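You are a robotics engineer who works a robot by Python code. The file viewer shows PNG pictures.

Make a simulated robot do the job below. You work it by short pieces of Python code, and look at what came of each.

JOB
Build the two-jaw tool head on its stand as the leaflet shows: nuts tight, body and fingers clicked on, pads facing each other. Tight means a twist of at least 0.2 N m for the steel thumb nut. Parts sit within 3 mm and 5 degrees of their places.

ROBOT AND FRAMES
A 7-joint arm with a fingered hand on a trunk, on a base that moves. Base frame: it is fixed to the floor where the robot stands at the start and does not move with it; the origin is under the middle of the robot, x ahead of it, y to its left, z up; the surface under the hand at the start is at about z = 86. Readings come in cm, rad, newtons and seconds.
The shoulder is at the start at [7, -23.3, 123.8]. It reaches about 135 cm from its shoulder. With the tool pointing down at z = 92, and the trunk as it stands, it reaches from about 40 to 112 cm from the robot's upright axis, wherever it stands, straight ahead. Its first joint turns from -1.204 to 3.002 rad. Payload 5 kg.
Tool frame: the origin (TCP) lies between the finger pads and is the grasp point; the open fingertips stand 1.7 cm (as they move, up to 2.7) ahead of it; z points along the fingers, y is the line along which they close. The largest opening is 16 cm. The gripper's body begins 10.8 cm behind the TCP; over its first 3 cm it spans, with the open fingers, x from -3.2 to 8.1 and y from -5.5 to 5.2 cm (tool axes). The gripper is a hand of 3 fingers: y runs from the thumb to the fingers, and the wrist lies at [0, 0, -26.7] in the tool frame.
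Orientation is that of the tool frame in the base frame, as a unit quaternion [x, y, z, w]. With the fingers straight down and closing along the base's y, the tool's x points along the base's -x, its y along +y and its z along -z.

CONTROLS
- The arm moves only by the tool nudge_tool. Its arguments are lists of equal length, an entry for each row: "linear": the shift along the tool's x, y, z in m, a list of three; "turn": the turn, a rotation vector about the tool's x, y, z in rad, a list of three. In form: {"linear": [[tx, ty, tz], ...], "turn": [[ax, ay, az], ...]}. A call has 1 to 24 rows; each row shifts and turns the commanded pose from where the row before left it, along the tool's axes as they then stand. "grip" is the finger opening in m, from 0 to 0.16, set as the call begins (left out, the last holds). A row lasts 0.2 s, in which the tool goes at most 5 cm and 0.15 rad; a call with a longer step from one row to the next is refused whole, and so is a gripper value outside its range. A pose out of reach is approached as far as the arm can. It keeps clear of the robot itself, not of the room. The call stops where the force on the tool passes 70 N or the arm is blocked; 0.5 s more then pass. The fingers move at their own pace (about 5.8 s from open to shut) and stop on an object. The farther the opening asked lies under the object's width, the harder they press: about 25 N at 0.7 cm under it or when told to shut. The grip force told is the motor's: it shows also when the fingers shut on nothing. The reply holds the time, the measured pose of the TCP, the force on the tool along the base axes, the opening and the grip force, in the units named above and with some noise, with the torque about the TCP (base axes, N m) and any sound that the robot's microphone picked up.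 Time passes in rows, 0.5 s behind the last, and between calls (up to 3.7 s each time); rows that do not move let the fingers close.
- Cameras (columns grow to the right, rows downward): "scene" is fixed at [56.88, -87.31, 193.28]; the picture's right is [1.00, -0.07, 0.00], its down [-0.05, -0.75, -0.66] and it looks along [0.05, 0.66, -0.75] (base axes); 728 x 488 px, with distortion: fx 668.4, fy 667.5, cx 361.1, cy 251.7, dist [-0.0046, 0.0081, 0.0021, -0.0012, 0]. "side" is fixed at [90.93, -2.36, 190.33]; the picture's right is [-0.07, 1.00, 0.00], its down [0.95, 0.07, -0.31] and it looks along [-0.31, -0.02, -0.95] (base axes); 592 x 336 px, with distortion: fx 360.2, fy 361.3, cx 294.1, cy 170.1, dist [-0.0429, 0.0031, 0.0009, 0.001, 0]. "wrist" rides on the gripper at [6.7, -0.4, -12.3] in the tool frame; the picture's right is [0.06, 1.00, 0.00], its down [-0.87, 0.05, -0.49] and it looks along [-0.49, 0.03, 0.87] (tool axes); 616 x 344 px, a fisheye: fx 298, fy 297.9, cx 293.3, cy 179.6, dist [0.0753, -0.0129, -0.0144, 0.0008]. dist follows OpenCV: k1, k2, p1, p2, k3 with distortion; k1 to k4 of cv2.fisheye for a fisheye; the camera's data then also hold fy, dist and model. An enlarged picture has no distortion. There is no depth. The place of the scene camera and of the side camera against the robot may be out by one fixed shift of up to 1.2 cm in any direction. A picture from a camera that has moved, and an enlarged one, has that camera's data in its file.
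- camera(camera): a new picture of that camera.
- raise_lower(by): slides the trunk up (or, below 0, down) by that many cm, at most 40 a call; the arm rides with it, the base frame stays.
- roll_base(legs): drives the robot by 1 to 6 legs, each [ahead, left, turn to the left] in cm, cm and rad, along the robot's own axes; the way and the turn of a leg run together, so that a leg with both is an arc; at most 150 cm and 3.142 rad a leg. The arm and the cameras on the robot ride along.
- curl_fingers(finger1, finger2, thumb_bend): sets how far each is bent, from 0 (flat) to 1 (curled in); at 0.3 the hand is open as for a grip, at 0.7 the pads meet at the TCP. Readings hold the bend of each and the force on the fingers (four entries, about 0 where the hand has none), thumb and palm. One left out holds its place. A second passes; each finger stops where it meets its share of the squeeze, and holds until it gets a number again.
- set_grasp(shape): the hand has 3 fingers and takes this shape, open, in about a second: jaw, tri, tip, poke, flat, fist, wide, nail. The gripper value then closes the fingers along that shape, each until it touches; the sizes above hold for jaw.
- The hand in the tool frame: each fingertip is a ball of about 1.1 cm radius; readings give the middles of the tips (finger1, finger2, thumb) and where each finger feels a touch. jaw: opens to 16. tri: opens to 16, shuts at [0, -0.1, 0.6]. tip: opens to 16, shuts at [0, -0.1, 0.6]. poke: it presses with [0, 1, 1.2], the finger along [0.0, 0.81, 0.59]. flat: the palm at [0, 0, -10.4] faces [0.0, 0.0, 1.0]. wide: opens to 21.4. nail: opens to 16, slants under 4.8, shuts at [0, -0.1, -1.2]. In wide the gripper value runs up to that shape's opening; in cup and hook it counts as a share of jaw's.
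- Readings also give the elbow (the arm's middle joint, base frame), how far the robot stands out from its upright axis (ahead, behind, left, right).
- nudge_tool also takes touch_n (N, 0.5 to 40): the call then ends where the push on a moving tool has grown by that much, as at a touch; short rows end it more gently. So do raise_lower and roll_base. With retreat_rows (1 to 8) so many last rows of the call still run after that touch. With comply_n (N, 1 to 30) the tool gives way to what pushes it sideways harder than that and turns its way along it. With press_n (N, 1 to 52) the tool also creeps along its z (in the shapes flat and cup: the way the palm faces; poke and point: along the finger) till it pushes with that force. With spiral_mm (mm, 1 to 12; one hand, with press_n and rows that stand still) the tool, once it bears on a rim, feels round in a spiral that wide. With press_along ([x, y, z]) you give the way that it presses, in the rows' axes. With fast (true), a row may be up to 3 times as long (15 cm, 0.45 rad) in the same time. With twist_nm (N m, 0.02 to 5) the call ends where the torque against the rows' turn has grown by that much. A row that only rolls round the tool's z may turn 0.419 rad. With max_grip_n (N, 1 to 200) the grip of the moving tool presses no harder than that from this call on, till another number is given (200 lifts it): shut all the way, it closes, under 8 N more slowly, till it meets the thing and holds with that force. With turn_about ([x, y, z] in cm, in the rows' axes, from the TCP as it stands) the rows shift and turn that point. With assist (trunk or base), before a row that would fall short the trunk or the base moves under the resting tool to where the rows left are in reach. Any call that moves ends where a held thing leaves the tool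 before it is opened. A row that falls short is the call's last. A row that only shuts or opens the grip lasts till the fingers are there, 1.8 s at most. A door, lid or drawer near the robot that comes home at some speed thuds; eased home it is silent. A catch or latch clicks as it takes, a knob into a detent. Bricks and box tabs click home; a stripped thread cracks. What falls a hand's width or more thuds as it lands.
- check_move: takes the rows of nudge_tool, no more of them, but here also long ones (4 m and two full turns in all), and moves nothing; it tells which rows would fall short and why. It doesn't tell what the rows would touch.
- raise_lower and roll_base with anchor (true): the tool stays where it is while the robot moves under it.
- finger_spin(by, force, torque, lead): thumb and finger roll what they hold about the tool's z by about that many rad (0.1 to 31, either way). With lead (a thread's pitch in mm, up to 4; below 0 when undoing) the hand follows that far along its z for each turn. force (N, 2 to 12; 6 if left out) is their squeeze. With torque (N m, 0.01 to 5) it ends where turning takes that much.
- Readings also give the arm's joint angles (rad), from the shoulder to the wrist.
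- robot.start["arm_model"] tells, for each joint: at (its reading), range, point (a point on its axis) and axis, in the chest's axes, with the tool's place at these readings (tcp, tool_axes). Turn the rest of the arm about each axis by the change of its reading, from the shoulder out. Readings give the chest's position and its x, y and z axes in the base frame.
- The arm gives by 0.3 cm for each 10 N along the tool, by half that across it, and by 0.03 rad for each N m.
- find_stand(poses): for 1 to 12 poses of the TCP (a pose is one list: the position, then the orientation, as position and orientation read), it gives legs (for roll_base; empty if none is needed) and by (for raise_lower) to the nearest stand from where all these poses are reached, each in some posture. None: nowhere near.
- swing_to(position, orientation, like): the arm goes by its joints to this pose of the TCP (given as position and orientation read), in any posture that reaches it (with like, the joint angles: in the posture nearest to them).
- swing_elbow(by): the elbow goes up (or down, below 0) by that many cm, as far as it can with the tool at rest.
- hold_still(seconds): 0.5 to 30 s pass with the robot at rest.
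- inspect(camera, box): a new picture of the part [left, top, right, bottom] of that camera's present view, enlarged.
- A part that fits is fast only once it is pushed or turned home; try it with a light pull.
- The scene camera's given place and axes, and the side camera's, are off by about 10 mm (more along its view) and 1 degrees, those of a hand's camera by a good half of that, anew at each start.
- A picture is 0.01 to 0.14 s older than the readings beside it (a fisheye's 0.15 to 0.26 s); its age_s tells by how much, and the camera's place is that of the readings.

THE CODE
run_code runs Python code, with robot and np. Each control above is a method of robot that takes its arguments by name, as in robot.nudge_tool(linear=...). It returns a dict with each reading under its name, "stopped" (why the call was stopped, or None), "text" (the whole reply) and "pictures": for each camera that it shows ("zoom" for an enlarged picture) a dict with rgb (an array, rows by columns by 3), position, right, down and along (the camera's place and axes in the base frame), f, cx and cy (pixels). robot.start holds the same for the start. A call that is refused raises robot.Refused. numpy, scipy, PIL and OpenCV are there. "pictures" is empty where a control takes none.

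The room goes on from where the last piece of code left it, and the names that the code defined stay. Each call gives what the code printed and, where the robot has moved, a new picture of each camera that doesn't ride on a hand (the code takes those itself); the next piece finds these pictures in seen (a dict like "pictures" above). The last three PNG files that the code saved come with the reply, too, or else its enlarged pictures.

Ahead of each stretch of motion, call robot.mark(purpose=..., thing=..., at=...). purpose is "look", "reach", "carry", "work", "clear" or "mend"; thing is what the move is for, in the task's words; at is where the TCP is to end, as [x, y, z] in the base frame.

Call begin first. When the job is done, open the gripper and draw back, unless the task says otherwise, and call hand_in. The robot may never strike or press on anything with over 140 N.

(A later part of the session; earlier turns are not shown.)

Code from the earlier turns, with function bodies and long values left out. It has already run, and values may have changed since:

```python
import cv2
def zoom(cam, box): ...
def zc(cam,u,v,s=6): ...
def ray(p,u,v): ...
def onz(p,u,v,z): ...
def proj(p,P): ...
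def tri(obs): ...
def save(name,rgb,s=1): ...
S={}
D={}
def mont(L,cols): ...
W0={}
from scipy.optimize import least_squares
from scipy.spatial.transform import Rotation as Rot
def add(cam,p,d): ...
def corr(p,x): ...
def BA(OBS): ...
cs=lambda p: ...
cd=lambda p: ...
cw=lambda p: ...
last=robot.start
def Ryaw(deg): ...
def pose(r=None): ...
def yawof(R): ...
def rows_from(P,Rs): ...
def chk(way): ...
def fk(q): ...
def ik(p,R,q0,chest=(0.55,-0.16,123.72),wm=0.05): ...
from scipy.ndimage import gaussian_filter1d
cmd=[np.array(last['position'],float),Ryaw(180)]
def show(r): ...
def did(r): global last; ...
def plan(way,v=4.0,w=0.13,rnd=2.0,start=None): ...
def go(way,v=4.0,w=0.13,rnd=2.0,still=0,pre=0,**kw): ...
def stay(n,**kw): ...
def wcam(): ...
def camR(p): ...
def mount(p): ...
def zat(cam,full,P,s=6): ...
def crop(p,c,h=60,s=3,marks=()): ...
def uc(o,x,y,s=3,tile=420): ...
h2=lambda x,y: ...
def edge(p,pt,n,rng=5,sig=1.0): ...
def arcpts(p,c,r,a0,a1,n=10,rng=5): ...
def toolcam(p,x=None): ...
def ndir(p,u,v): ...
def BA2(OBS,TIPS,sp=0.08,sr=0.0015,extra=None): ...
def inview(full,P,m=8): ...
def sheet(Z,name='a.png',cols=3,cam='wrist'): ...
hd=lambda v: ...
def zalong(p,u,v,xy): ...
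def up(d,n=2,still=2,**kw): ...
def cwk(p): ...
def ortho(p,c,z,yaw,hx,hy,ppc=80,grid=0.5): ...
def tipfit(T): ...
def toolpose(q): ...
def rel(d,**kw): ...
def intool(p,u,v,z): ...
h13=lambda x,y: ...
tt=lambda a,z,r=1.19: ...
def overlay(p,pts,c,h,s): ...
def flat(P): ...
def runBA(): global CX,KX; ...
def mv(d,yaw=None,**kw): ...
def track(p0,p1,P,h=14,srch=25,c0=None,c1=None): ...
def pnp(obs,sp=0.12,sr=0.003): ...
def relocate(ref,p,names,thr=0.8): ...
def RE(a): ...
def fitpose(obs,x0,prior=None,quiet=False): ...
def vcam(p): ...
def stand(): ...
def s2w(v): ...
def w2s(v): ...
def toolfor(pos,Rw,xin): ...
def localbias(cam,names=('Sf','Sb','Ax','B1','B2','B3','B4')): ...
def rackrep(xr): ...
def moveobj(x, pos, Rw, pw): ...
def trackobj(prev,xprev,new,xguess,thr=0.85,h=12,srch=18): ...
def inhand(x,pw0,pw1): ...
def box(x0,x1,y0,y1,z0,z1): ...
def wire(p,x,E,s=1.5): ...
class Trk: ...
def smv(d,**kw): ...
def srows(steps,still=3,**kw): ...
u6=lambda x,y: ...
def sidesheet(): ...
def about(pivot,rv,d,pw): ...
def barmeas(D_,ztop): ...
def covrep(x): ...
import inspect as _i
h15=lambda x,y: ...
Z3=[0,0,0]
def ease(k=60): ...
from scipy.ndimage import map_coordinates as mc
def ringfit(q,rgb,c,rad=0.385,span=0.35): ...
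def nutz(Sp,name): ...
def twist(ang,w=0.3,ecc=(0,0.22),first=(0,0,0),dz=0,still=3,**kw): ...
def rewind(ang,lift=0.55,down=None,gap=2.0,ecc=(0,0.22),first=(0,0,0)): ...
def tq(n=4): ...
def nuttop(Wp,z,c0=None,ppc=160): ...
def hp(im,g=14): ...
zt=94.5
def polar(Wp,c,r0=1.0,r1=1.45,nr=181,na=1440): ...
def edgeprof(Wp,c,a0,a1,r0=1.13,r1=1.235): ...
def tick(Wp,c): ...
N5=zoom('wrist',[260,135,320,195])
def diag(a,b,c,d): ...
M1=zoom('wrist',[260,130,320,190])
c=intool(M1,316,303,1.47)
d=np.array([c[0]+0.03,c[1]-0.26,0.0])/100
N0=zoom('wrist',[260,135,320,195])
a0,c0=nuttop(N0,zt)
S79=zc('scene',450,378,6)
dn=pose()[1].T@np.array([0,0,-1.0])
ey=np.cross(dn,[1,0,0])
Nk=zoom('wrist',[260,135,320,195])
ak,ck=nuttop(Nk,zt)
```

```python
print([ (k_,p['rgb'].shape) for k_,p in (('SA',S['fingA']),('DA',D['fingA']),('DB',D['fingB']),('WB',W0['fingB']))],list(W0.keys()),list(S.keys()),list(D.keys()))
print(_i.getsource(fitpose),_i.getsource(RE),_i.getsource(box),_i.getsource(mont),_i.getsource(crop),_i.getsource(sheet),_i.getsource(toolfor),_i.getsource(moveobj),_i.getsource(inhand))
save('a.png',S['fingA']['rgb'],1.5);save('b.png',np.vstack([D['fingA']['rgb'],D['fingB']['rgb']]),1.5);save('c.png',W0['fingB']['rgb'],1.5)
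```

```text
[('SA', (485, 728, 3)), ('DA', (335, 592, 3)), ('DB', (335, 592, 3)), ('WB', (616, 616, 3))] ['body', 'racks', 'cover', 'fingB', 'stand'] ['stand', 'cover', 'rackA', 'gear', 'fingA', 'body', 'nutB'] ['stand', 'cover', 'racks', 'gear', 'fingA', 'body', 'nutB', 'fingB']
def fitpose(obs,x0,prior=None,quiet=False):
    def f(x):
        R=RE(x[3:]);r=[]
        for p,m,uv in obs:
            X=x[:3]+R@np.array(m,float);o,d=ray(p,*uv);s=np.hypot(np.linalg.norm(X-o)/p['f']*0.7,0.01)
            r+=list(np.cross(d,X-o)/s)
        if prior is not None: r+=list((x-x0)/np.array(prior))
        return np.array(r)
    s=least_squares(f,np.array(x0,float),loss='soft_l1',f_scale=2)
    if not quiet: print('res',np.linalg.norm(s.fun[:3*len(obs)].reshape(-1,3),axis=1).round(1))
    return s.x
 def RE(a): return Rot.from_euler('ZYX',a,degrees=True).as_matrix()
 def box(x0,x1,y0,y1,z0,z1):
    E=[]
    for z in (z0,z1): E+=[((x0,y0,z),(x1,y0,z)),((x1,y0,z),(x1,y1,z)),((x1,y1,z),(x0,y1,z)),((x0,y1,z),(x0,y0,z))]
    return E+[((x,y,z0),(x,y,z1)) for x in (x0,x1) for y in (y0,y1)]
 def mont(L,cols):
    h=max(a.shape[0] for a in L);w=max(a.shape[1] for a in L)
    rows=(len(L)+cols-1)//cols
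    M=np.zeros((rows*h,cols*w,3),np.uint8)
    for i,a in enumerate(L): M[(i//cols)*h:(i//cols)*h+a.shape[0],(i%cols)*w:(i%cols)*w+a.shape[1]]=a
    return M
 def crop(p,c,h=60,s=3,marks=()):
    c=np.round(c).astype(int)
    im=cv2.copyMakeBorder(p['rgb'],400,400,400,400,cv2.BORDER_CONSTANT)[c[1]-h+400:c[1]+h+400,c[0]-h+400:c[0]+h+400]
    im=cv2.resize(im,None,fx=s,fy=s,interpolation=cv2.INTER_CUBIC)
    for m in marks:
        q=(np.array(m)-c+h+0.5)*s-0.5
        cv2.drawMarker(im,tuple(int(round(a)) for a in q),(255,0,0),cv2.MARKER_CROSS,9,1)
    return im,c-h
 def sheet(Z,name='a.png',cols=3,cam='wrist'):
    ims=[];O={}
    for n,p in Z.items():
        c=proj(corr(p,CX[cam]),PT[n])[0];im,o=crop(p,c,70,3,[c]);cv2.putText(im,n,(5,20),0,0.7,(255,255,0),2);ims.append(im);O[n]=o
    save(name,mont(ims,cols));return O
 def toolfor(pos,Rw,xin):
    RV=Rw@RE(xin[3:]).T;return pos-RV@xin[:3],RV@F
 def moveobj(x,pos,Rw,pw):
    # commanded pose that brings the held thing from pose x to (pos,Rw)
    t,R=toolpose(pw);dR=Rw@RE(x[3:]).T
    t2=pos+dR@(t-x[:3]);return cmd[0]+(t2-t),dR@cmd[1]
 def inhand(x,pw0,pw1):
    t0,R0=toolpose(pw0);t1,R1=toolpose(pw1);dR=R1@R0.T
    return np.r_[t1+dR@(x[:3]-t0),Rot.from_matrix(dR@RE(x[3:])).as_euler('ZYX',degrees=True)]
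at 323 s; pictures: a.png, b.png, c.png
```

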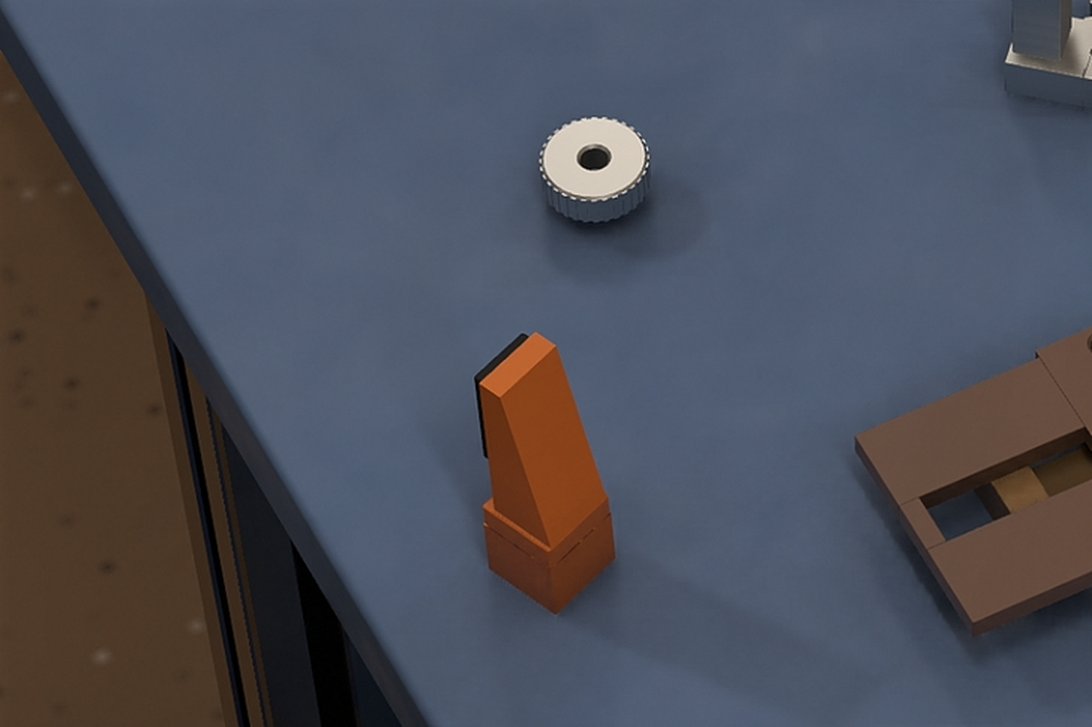

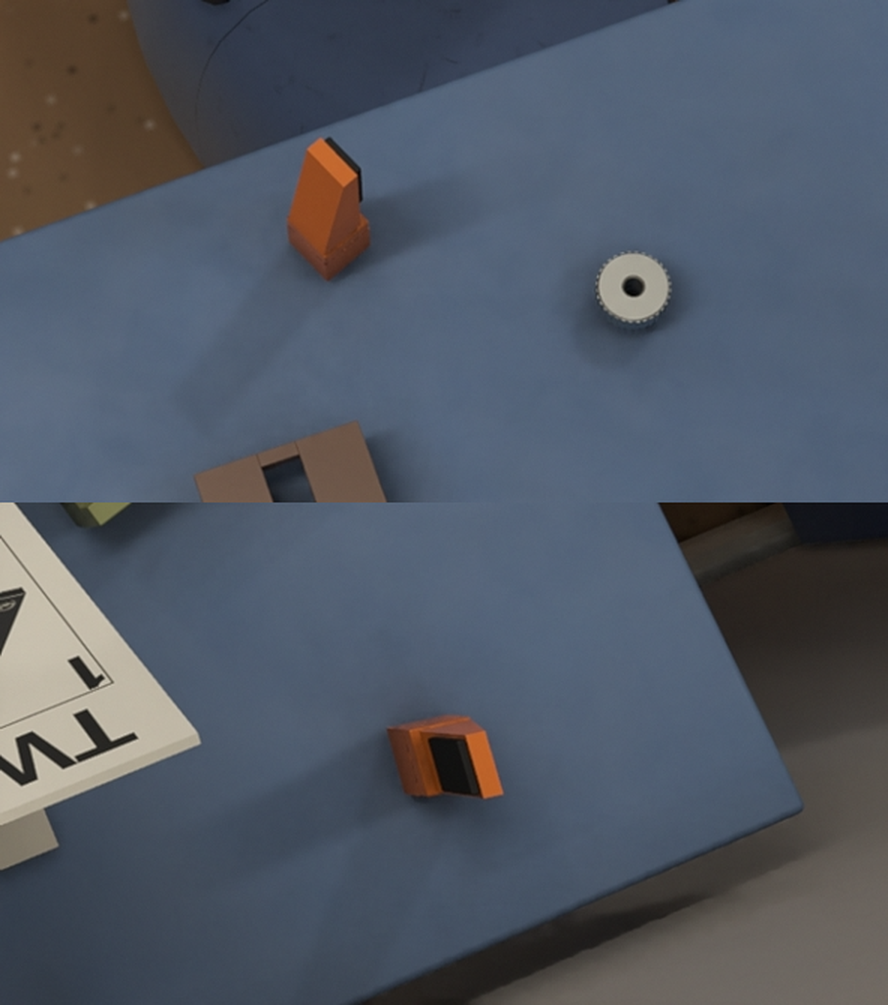

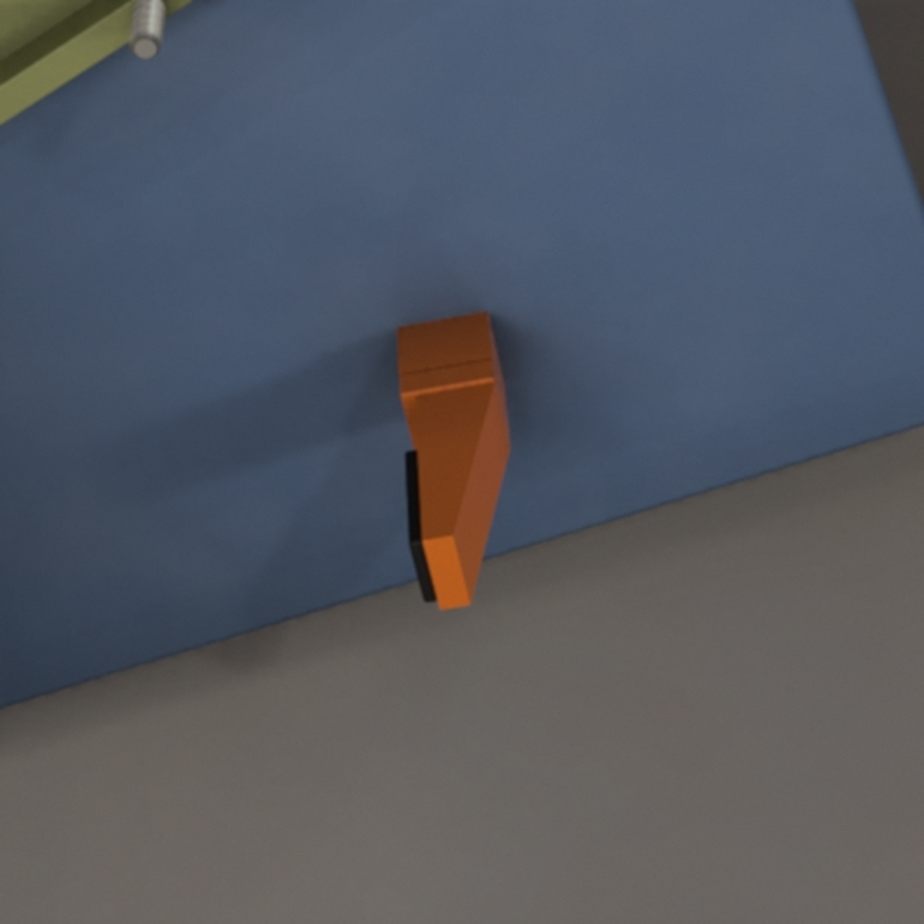

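```python
SA,DA,DB,WB=cs(S['fingA']),cd(D['fingA']),cd(D['fingB']),cwk(W0['fingB'])
def FP(n,g):
    a,b,hb,xf,xb,w,H=g
    x={'T':{'f':xf,'b':xb},'M':{'f':a,'b':-a},'B':{'f':a,'b':-a}}[n[0]][n[1]]
    y=(w if n[0]=='T' else b)*(1 if n[2]=='+' else -1);return np.array([x,y,{'T':H,'M':hb,'B':0}[n[0]]])
oA=[(SA,n,h15(*uv)) for n,uv in {'Tf+':(478,382),'Tf-':(537,332),'Tb-':(556,346),'Tb+':(499,397),'Mf+':(484,506),'Mb+':(551,553),'Bf+':(489,569),'Bb+':(556,615),'Bb-':(616,558)}.items()]
oA+=[(DA,n,h15(*uv)) for n,uv in {'Tf+':(323,139),'Tb+':(307,151),'Tb-':(343,187),'Tf-':(357,176),'Bb-':(328,281),'Bb+':(289,238),'Bf-':(370,244),'Mb-':(327,257),'Mf-':(369,222)}.items()]
oB=[(DB,n,h15(uv[0],uv[1]-502.5)) for n,uv in {'Tf-':(468,733),'Tb-':(485,731),'Tb+':(503,796),'Tf+':(483,798),'Bf-':(388,728),'Bf+':(406,794),'Mf-':(408,728),'Mb-':(467,716)}.items()]
oW=[(WB,n,h15(*uv)) for n,uv in {'Bf-':(398,329),'Bb-':(488,312),'Mf-':(401,394),'Mb-':(494,378),'Tf-':(423,540),'Tb-':(453,535),'Tb+':(470,604),'Tf+':(439,609)}.items()]
def ff(x):
    g=x[:7];r=[]
    for O,p in ((oA,x[7:11]),(oB,x[11:15]),(oW,np.r_[x[15:18],x[14]])):
        for q,n,uv in O: r+=list(proj(q,p[:3]+RE([p[3],0,0])@FP(n,g))[0]-uv)
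    return np.r_[r,(x[9]-86.05)/.05,(x[13]-86.05)/.05,(x[17]-86.05)/.1]
s=least_squares(ff,[1,1,2,.6,0,.92,7.1,52.5,-7.8,86,135,91.5,30,86,286,91.5,30,86],loss='soft_l1')
print(s.x,np.abs(s.fun).max(),s.fun.std());FG=s.x[:7];xA=np.r_[s.x[7:11],0,0];xB=np.r_[s.x[11:15],0,0]
def FE(g):
    a,b,hb,xf,xb,w,H=g
    E=box(-a,a,-b,b,0,hb)
    T=[(xf,w,H),(xf,-w,H),(xb,-w,H),(xb,w,H)];Bm=[(xf,w,hb),(xf,-w,hb),(-a,-w,hb),(-a,w,hb)]
    return E+[(T[i],T[(i+1)%4]) for i in range(4)]+list(zip(T,Bm))
xW=np.r_[s.x[15:18],s.x[14],0,0]
save('a.png',np.hstack([wire(SA,xA,FE(FG),3)[600:1300,850:1350],wire(WB,xW,FE(FG),3)[560:1260,650:1150]]))
# pad and seam
Rw_=RE(xW[3:])
def onplaneloc(q,x,uv,ax,val):
    o,d=ray(q,*uv);R=RE(x[3:]);o=R.T@(o-x[:3]);d=R.T@d;return o+d*(val-o[ax])/d[ax]
print([onplaneloc(WB,xW,h15(*uv),1,-0.8) for uv in [(406,452),(416,451),(411,543),(421,541)]],onplaneloc(WB,xW,h15(450,366),1,-1.0))
```

```text
[  0.993   1.005   2.336   0.719   0.116   0.901   6.946  52.551  -7.934
  86.048 136.336  91.725  30.61   86.051 285.154  91.861  30.565  86.032] 2.3715463456223347 0.7085766730724914
[array([ 0.978, -0.8  ,  4.028]), array([ 0.77, -0.8 ,  4.05]), array([ 0.967, -0.8  ,  6.85 ]), array([ 0.768, -0.8  ,  6.84 ])] [-0.085 -1.     1.666]
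at 323 s; pictures: a.png
```

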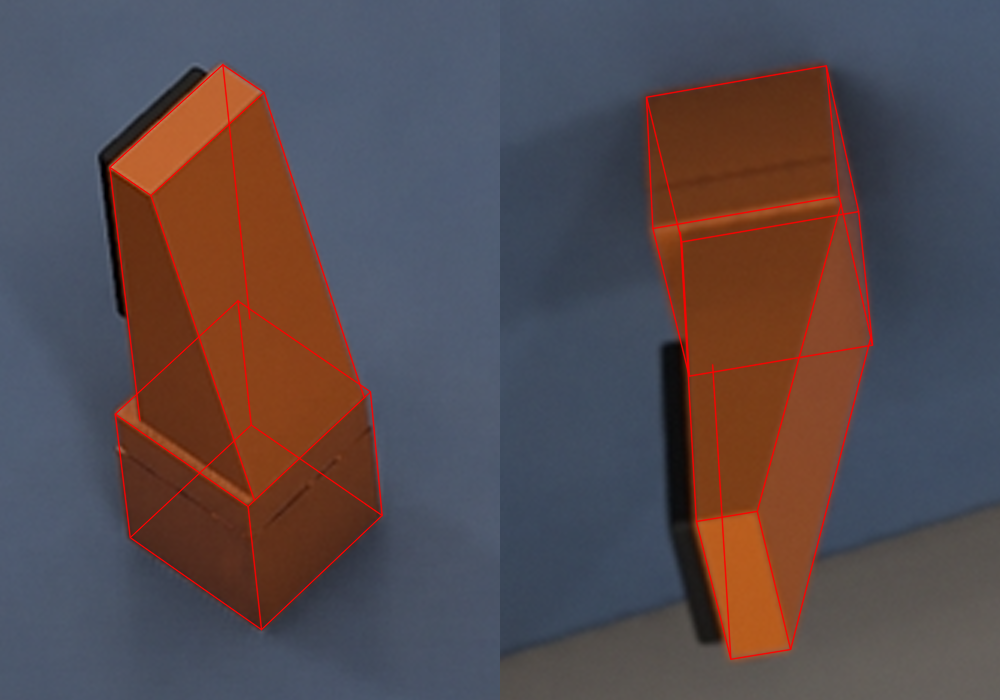

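```python
LEAN=Rot.from_rotvec([np.radians(-9),0,0]).as_matrix()
def fgrip(x,h=0.0):
    return x[:3]+RE(x[3:])@np.array([0.5,0,5.45+h]),Ryaw(x[3]-90)@LEAN
def chkR(way):
    p,R=pose();P=[p];Rs=[R]
    for q,y in way: P.append(np.array(q,float));Rs.append(Ryaw(y) if np.isscalar(y) else y)
    L,T=rows_from(P,Rs)
    return robot.check_move(linear=L,turn=T)['text']
pB,RB=fgrip(xB);print(pB,yawof(RB),RB[:,2])
print(chkR([([74,-26,103],115),([68,5,104],160),([80,29,102],RB),(pB+[0,0,7],RB),(pB,RB)]))
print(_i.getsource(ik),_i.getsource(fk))
print(robot.start['arm_model'])
```

```text
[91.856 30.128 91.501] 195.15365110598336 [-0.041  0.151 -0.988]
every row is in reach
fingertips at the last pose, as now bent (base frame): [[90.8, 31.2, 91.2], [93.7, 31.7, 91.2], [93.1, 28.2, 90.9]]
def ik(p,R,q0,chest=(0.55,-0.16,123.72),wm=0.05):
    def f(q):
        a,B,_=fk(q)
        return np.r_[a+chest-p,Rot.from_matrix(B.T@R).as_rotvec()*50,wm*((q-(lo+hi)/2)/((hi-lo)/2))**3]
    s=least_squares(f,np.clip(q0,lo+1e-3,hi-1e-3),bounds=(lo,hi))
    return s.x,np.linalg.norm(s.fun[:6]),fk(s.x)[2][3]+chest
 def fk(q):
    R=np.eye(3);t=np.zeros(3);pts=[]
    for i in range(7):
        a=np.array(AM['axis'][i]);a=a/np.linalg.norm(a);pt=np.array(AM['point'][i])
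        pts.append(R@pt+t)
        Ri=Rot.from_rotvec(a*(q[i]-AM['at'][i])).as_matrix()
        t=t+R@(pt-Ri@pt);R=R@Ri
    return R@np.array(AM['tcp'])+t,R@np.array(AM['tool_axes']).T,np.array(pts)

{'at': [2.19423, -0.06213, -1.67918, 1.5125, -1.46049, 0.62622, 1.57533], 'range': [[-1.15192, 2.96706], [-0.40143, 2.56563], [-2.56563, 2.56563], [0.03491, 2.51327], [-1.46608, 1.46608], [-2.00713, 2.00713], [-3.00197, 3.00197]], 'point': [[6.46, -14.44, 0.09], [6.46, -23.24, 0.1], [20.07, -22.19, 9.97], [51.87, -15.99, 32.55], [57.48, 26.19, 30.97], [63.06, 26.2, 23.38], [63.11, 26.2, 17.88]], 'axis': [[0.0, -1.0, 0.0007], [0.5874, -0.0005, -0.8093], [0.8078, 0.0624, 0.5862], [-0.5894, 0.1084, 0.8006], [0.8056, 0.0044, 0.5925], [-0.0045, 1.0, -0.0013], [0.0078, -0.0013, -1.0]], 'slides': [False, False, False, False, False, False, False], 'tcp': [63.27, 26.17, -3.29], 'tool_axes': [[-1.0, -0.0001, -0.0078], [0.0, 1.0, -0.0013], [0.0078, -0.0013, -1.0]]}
at 323 s; pictures: scene, side
```

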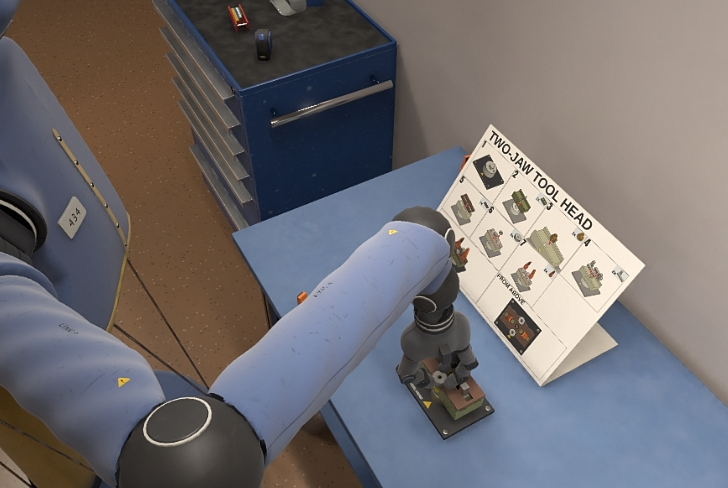

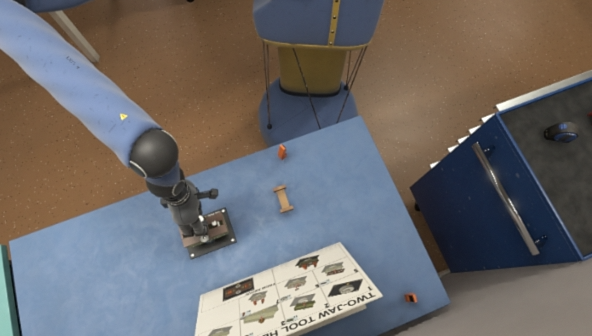

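```python
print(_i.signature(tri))
sc_,sd_=cs(seen['scene']),cd(seen['side'])
def tri2(a,b):
    (o1,d1),(o2,d2)=a,b;t=np.linalg.lstsq(np.stack([d1,-d2],1),o2-o1,rcond=None)[0];P1,P2=o1+t[0]*d1,o2+t[1]*d2;return (P1+P2)/2,np.linalg.norm(P1-P2)
TL,e=tri2(ray(sc_,490,124.5),ray(DB,*h15(200,742-502.5)));print(TL,e)
BL=np.array([78.1,11.2,86.05]);BR=onz(sc_,541,387,86.05);print(BR)
LP=np.array([BL+(TL-BL)*a+(BR-BL)*b for a in np.linspace(0,1,31) for b in np.linspace(0,1,42)])
HP=np.array([[x,y,z] for x,y,z in [(2.7,4,0),(-2.7,4,0),(0,-4.2,0),(2.8,7.5,-5),(-2.8,7.5,-5),(1.4,-7.9,-5),(-1.4,-7.9,-5),(3.5,5.7,-12),(-3.5,5.7,-12),(3.5,-5.7,-12),(-3.5,-5.7,-12),(8.5,1.5,-12),(8.5,-2,-12),(9,0,-15),(0,0,6)]])
def clear_(way):
    P,Rs=plan(way,4,0.13,4,start=list(pose()));q=np.array(last['joint angles']);out=[]
    for p,R in zip(P,Rs):
        q,e,el=ik(p,R,q);pts=fk(q)[2]+[0.55,-0.16,123.72]
        hd_=np.min(np.linalg.norm((p+HP@R.T)[:,None]-LP,axis=2))
        wr=np.array([p-R[:,2]*z for z in (16,19,22,26.7)]);fa=np.array([pts[3]+(pts[5]-pts[3])*a for a in np.linspace(0,1,20)])
        out.append(np.r_[p,hd_,np.min(np.linalg.norm(wr[:,None]-LP,axis=2))-4.5,np.min(np.linalg.norm(fa[:,None]-LP,axis=2))-5,e,pts[3]])
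    return np.array(out)
way=[([74.5,-27.5,101],110),([69,6,102],155),([80,29,100.5],RB),(pB+[-1,1,8],RB),(pB+[0,0,4.5],RB)]
print(clear_(way).round(1))
```

```text
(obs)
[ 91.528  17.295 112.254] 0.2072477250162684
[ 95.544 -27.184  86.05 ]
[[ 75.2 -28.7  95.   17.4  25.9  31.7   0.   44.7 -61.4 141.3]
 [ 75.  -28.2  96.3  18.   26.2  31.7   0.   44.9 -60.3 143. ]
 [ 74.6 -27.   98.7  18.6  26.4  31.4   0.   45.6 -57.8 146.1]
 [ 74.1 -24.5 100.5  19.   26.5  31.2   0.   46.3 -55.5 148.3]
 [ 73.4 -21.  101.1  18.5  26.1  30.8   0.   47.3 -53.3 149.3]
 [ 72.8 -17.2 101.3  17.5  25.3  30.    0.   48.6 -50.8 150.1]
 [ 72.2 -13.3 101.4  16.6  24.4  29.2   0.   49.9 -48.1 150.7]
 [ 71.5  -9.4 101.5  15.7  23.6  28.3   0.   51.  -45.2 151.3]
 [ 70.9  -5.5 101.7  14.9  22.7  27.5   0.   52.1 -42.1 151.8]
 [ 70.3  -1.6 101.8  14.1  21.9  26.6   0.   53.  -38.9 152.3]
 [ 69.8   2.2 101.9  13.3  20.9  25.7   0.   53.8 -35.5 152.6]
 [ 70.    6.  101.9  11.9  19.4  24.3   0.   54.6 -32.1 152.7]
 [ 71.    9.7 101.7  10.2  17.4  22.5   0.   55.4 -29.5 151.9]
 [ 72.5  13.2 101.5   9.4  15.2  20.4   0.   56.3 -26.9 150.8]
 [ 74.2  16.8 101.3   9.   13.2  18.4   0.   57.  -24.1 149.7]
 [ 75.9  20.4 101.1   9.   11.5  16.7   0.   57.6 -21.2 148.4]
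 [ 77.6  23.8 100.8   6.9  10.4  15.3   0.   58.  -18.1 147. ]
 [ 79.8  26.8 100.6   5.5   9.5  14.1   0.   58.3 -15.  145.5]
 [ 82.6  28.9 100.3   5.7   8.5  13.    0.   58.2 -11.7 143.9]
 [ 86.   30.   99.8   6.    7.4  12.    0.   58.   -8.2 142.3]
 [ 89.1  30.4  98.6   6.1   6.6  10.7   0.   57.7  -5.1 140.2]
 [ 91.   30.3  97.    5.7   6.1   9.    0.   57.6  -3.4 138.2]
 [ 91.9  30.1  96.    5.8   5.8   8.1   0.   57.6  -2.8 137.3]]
at 323 s; pictures: none, as the robot has not moved
```

```python
robot.mark(purpose='clear',thing='second thumb nut',at=[75.3,-28.7,97])
dn=pose()[1].T@np.array([0,0,-1.0])
r=did(robot.nudge_tool(linear=[Z3,Z3,Z3]+[(-dn*0.004).tolist(),(-dn*0.008).tolist(),(-dn*0.008).tolist()],turn=[Z3]*6,grip=0.021))
cmd[0],cmd[1]=pose()
robot.mark(purpose='reach',thing='far orange finger',at=pB.round(2).tolist())
r=go([([74.5,-27.5,101],110),([69,6,102],155),([80,29,100.5],RB),(pB+[-1,1,8],RB),(pB+[0,0,4.5],RB)],v=3.8,rnd=3.5,still=2,grip=0.03)
W80=zoom('wrist',[200,50,400,250]);save('a.png',wire(cw(W80),xB,FE(FG),2))
D80=zc('side',410,295,6);save('b.png',D80['rgb'],1.5)
S80=zc('scene',450,378,6);save('c.png',S80['rgb'],1.5)
```

```text
t 324.9 pos [75.21, -28.66, 96.88] yaw 101.86 z [0.116 0.019] F [-0.7, 1.2, 0.3] T [0.0, 0.0, 0.02] gap 2.1 gf 0.1 STOP: None
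    {'finger forces': [0.0, 0.0, 0.0, 0.0, 0.0, 0.0], 'fingertips': [[1.46, 2.14, 0.64], [-1.5, 1.97, 0.6], [-0.01, -2.21, 0.53]], 'joint angles': [2.07, 0.806, -2.07, 1.941, -1.26, 0.169, 2.463], "joints allow a turn about the tool's z of": [0.524, -5.411]}
t 330.7 pos [91.99, 30.22, 96.06] yaw 195.09 z [-0.038  0.154] F [0.0, -0.3, -0.5] T [0.02, 0.06, -0.01] gap 3.08 gf 0.0 STOP: None
    {'finger forces': [0.1, 0.1, 0.0, 0.0, 0.1, 0.0], 'fingertips': [[1.43, 2.59, 0.65], [-1.5, 2.56, 0.56], [-0.02, -2.68, 0.53]], 'joint angles': [1.906, -0.305, -2.248, 0.812, -1.0, 0.845, 1.028], "joints allow a turn about the tool's z of": [2.269, -4.363]}
t 331.1 pos [91.97, 30.2, 96.04] yaw 195.09 z [-0.038  0.154] F [-0.5, -0.7, -0.5] T [0.0, 0.01, 0.01] gap 3.08 gf 0.1 STOP: None
    {'mean force': [0.29, -0.11, 0.17], 'finger forces': [0.1, 0.0, 0.0, 0.1, 0.0, 0.0], 'fingertips': [[1.43, 2.59, 0.65], [-1.5, 2.56, 0.56], [-0.02, -2.68, 0.53]], 'joint angles': [1.908, -0.305, -2.248, 0.813, -1.0, 0.843, 1.03], "joints allow a turn about the tool's z of": [2.269, -4.363]}
at 331 s; pictures: scene, side, a.png, b.png, c.png
```

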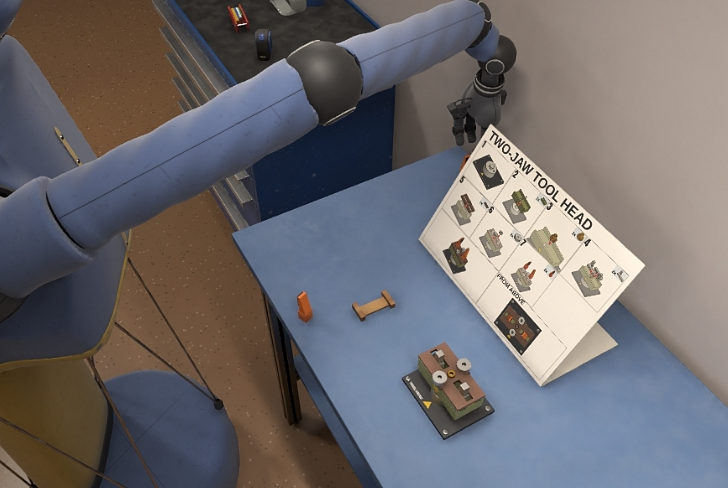

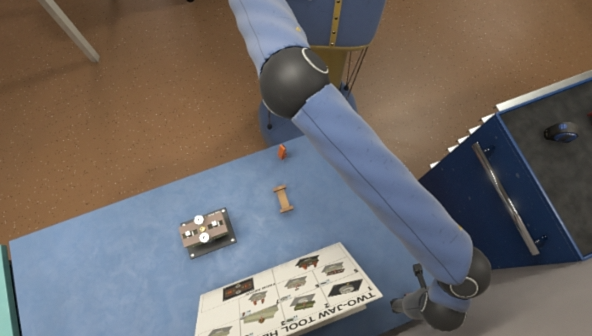

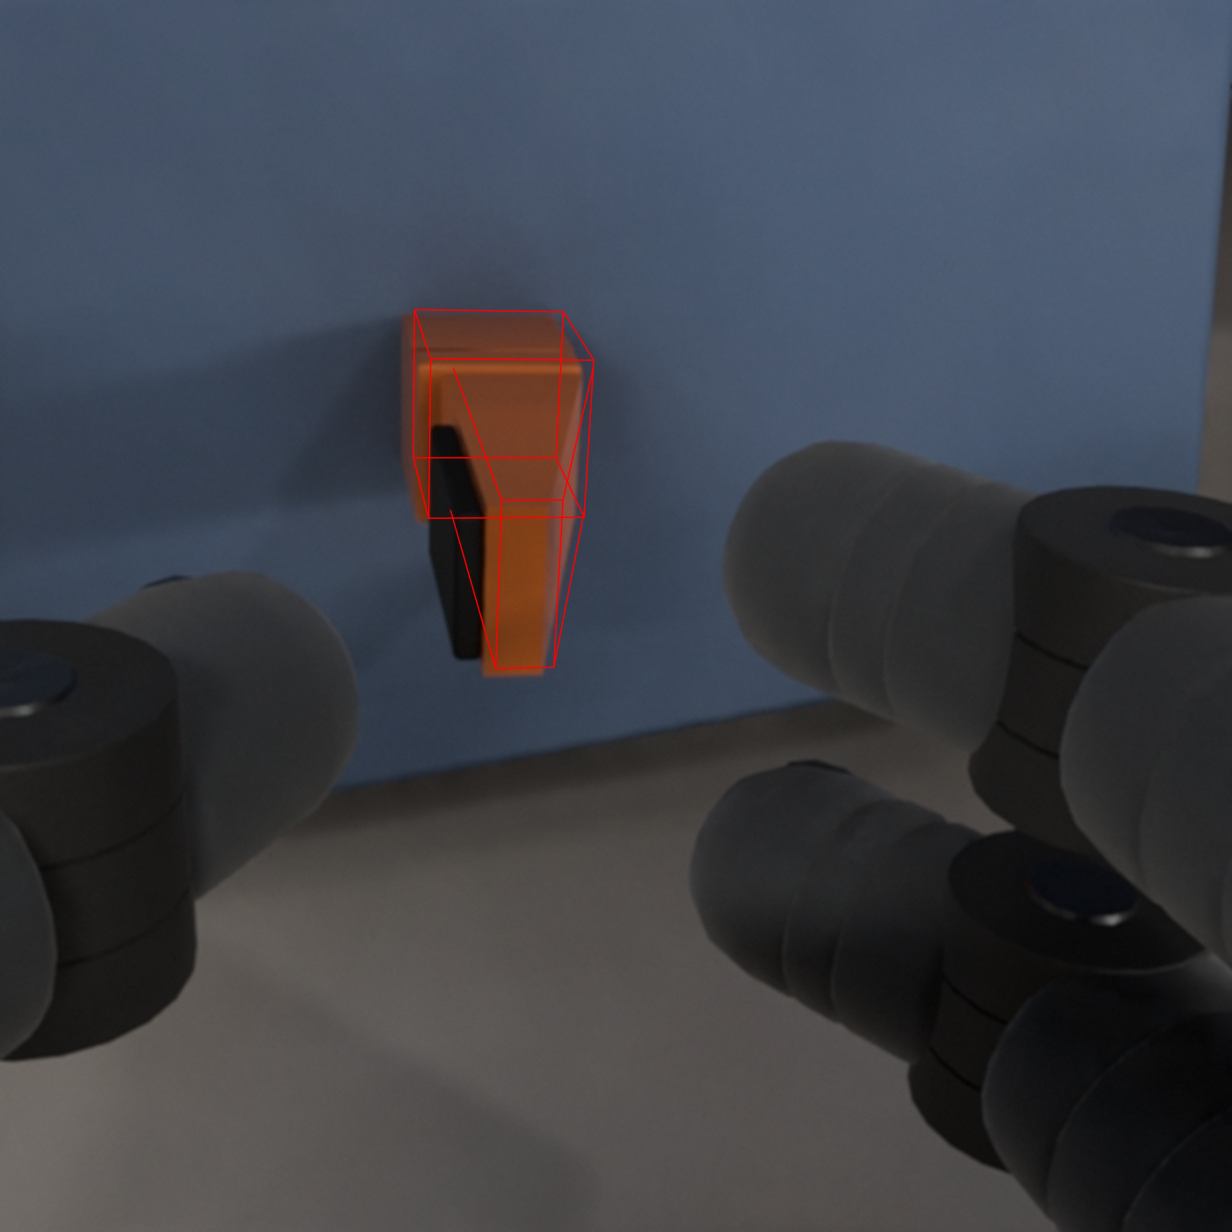

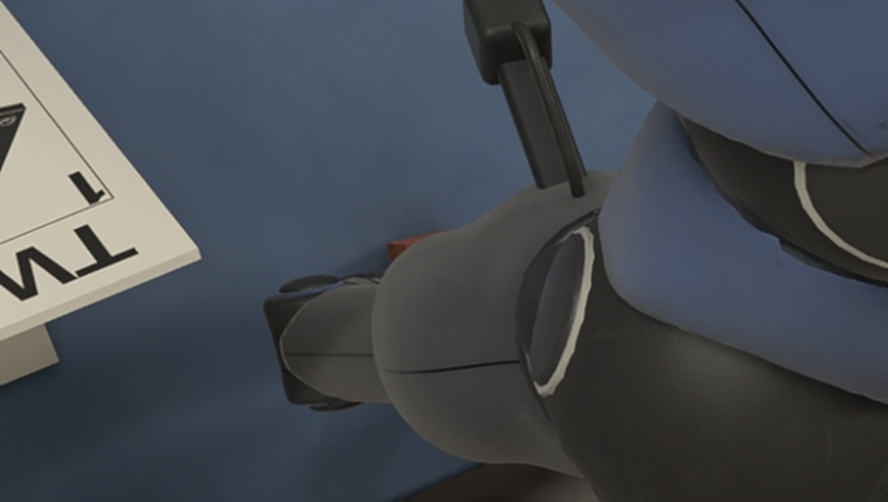

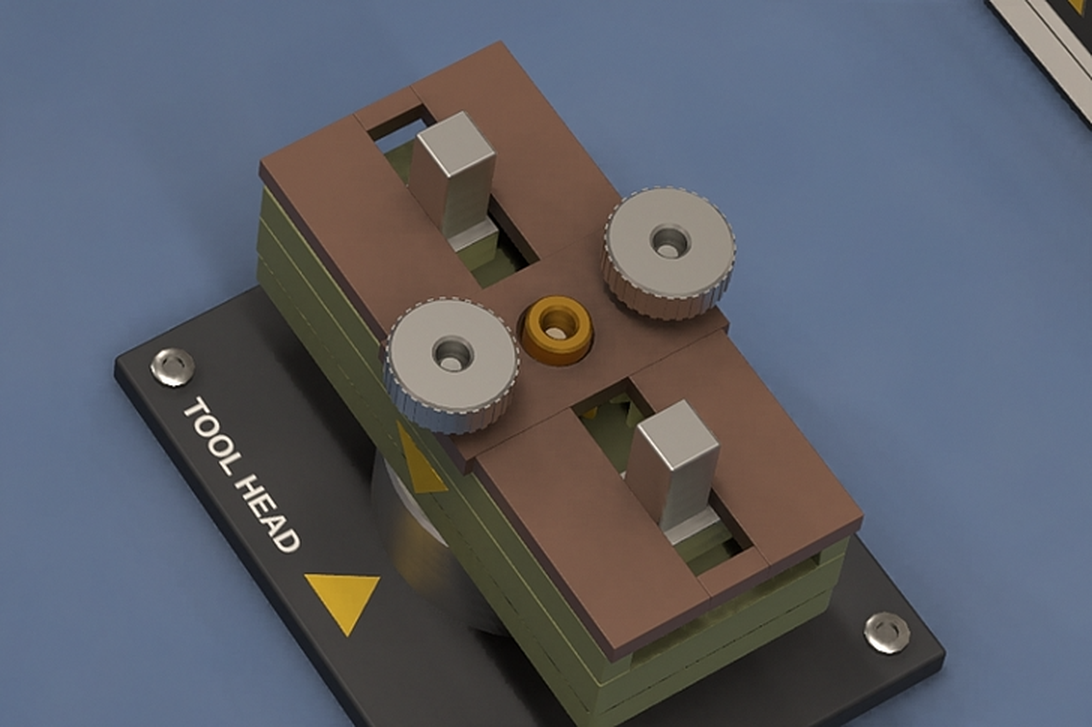

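```python
W81=zoom('wrist',[240,90,320,170]);save('a.png',W81['rgb'],2)
```

```text
at 331 s; pictures: a.png
```

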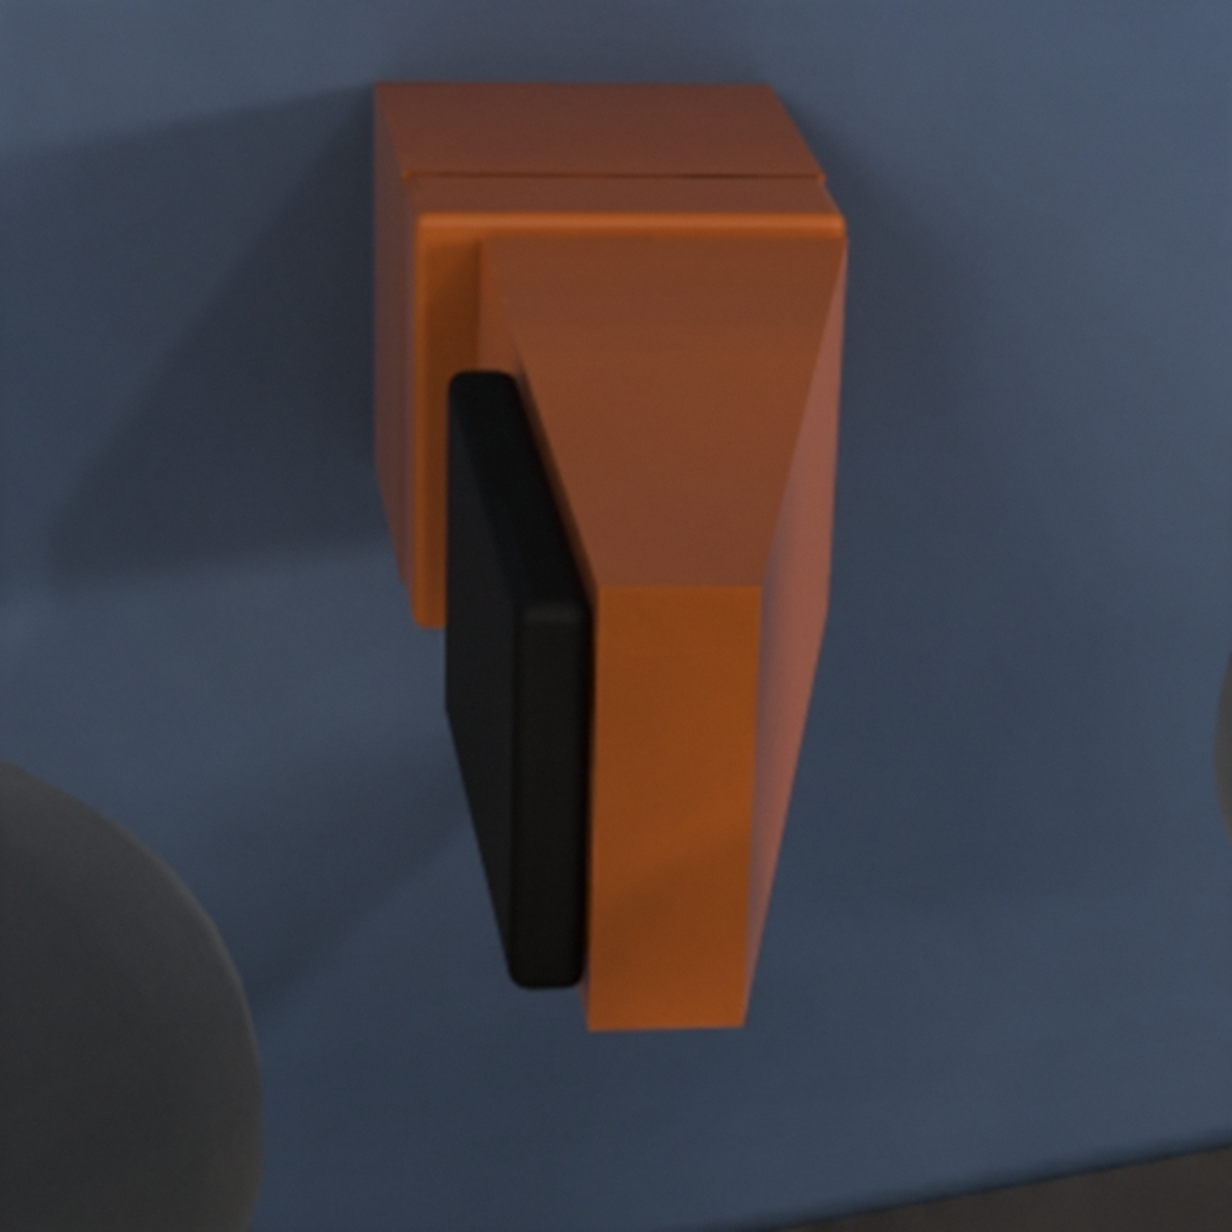

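```python
def FP(n,g):
    a,b,hb,xf,xb,w,H=g
    x={'T':{'f':xf,'b':xb},'M':{'f':a,'b':-a},'B':{'f':a,'b':-a},'L':{'f':xf,'b':-a}}[n[0]][n[1]]
    y=(w if n[0] in 'TL' else b)*(1 if n[2]=='+' else -1);return np.array([x,y,{'T':H,'M':hb,'L':hb,'B':0}[n[0]]])
o81=[(cw(W81),n,h2(*uv)) for n,uv in {'Lf-':(481,239),'Lb-':(848,236),'Bf-':(375,83),'Bb-':(768,84),'Bf+':(375,466),'Tf-':(597,586),'Tb-':(762,586),'Tb+':(745,1026),'Tf+':(588,1031)}.items()]
def ff(x):
    g=x[:7];r=[]
    for O,p in ((oA,x[7:11]),(oB,x[11:15]),(oW,np.r_[x[15:18],x[14]]),(o81,x[18:22])):
        for q,n,uv in O: r+=list(proj(q,p[:3]+RE([p[3],0,0])@FP(n,g))[0]-uv)
    return np.r_[r,(x[9]-86.05)/.05,(x[13]-86.05)/.05,(x[17]-86.05)/.1,(x[20]-86.05)/.15,(x[0]-x[1])/.002]
s=least_squares(ff,np.r_[s.x[:18],xB[:4]],loss='soft_l1')
print(s.x,s.fun[-23:].round(1));FG=s.x[:7];xA=np.r_[s.x[7:11],0,0];xB2=np.r_[s.x[18:22],0,0]
save('a.png',wire(cw(W81),xB2,FE(FG),2))
print([onplaneloc(cw(W81),xB2,h2(*uv),2,FG[6]-0.12) for uv in [(520,605),(510,985)]])
```

```text
[  0.998   0.998   2.386   0.709   0.097   0.903   6.973  52.546  -7.93
  86.026 136.487  91.726  30.596  86.051 285.01   91.84   30.552  86.031
  91.803  30.475  86.11  285.632] [-1.3 -1.5 -0.7  0.   0.  -0.4  0.6  0.3  0.8  1.   0.6  0.9  0.1 -0.1
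 -0.6 -0.1  0.2 -0.3 -0.5  0.  -0.2  0.4  0. ]
[array([ 0.984, -0.796,  6.853]), array([1.004, 0.756, 6.853])]
at 331 s; pictures: a.png
```

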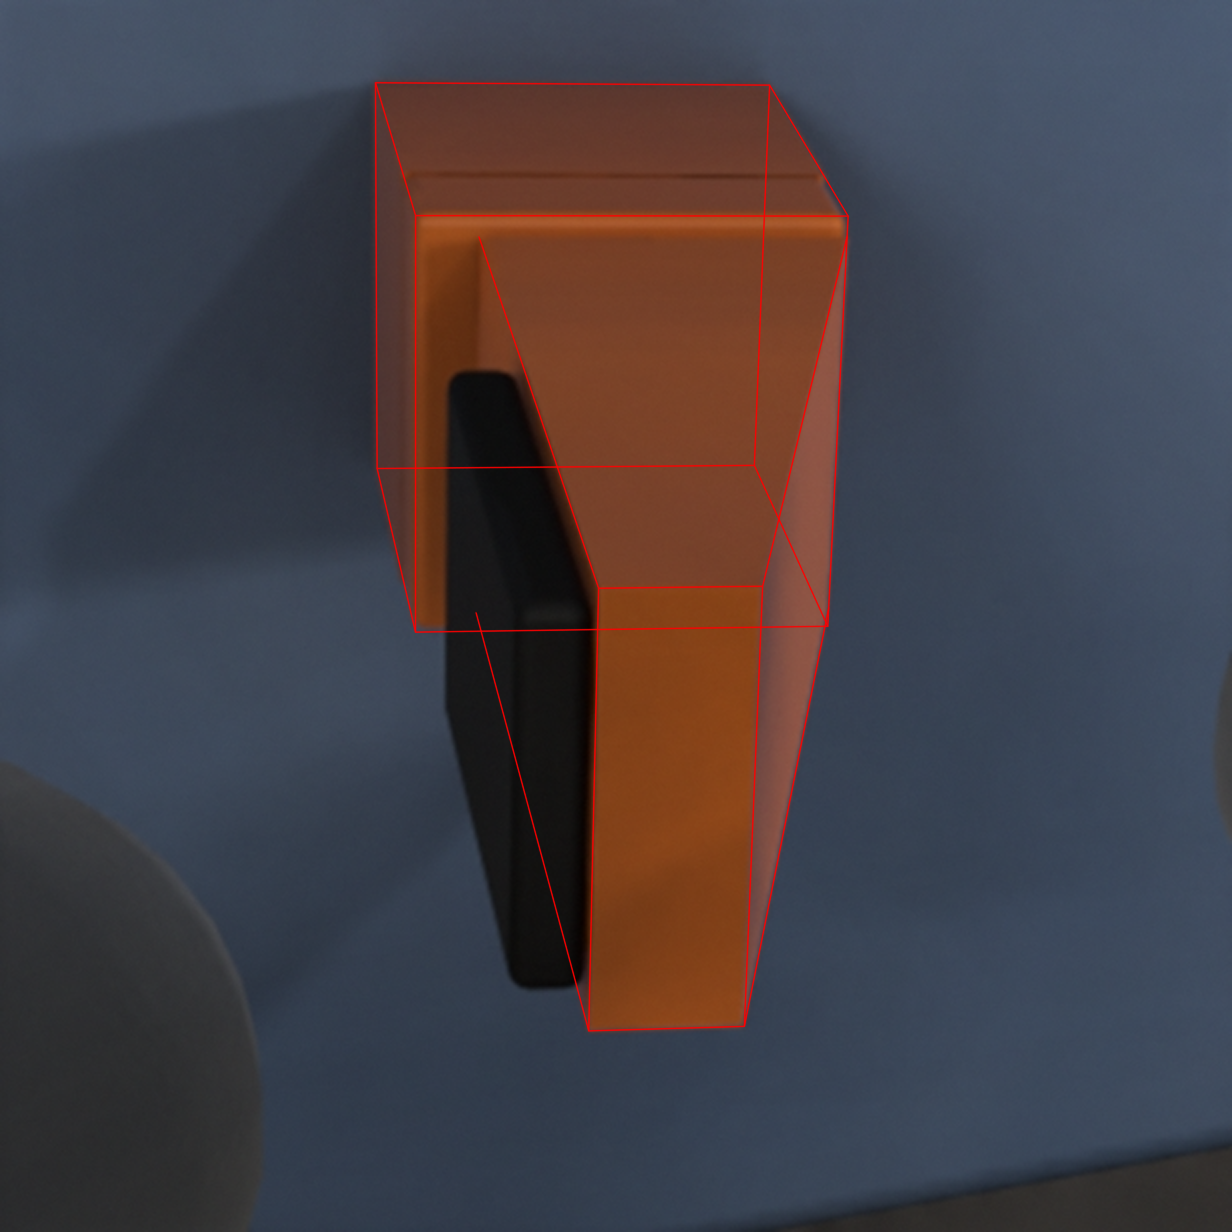

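```python
pg,Rg=fgrip(xB2);t,R=toolpose(cw(W81));print(pg-t)
Rc=Rg@R.T@cmd[1]
r=go([(cmd[0]+(pg-t)*[1,1,0.4],Rc),(cmd[0]+pg-t,Rc)],v=1.5,rnd=0.5,still=2,grip=0.018)
W82=zoom('wrist',[225,95,345,215])
def edgefit(q,rgb,x0,E,prior=(.3,.3,.3,3,3,3),rng=14,it=3):
    g=cv2.GaussianBlur(rgb.astype(np.float32),(0,0),1.0);x=np.array(x0,float)
    for k in range(it):
        obs=[];R=RE(x[3:]);rg=max(3,rng//(2**k))
        for a,b in E:
            a,b=np.array(a,float),np.array(b,float);ua,ub=proj(q,x[:3]+np.array([a,b])@R.T);L=np.linalg.norm(ub-ua)
            if L<8: continue
            tn=(ub-ua)/L;nn=np.array([-tn[1],tn[0]])
            for f in np.linspace(.12,.88,max(3,int(L/14))):
                m=a+(b-a)*f;u=proj(q,x[:3]+R@m)[0];o=np.arange(-rg,rg+.01,.25)
                U=u+o[:,None,None]*nn+np.arange(-3,4)[None,:,None]*tn
                v=np.stack([mc(g[...,c],[U[...,1],U[...,0]],order=1).mean(1) for c in range(3)],1)
                d=np.linalg.norm(np.gradient(gaussian_filter1d(v,2,axis=0),axis=0),axis=1);j=np.argmax(d*np.exp(-.5*(o/rg)**2))
                if d[j]>0.6: obs.append((m,u+o[j]*nn,nn))
        Mm=np.array([o[0] for o in obs]);Uu=np.array([o[1] for o in obs]);Nn=np.array([o[2] for o in obs])
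        s=least_squares(lambda y:np.r_[((proj(q,y[:3]+Mm@RE(y[3:]).T)-Uu)*Nn).sum(1)/0.7,(y-x0)/np.array(prior)],x,loss='cauchy',f_scale=1.5,x_scale=[.1,.1,.1,1,1,1]);x=s.x
    print('edgefit n',len(obs),'med',np.median(np.abs(s.fun[:-6])).round(2),x);return x
def FEv(names): return [(FP(a,FG),FP(b,FG)) for a,b in [n.split() for n in names]]
EV=FEv(['Bf- Bb-','Bf- Bf+','Bb- Mb-','Tf- Tb-','Tb- Tb+','Tb+ Tf+','Tf+ Tf-','Mf- Mb-'])
xB3=edgefit(cw(W82),W82['rgb'],xB2,EV,prior=(.3,.3,.1,1,.2,.2))
save('a.png',wire(cw(W82),xB3,FE(FG),2))
pg,Rg=fgrip(xB3);t,R=toolpose(cw(W82));print('miss in tool',R.T@(pg-t))
```

```text
[-0.128  0.143 -4.511]
t 332.8 pos [91.78, 30.11, 91.59] yaw 195.56 z [-0.043  0.153] F [0.1, -0.1, 0.4] T [0.0, -0.01, 0.02] gap 1.7 gf 0.0 STOP: None
    {'mean force': [0.17, -0.27, 0.1], 'finger forces': [0.0, 0.0, 0.0, 0.0, 0.1, 0.0], 'fingertips': [[1.52, 1.86, 0.66], [-1.5, 1.96, 0.71], [0.04, -2.05, 0.52]], 'joint angles': [1.852, -0.305, -2.248, 0.81, -0.981, 0.796, 1.025], "joints allow a turn about the tool's z of": [2.443, -4.363]}
edgefit n 71 med 0.28 [ 91.862  30.657  85.992 285.682   0.005  -0.002]
miss in tool [-0.009  0.049 -0.059]
at 333 s; pictures: scene, side, a.png
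```

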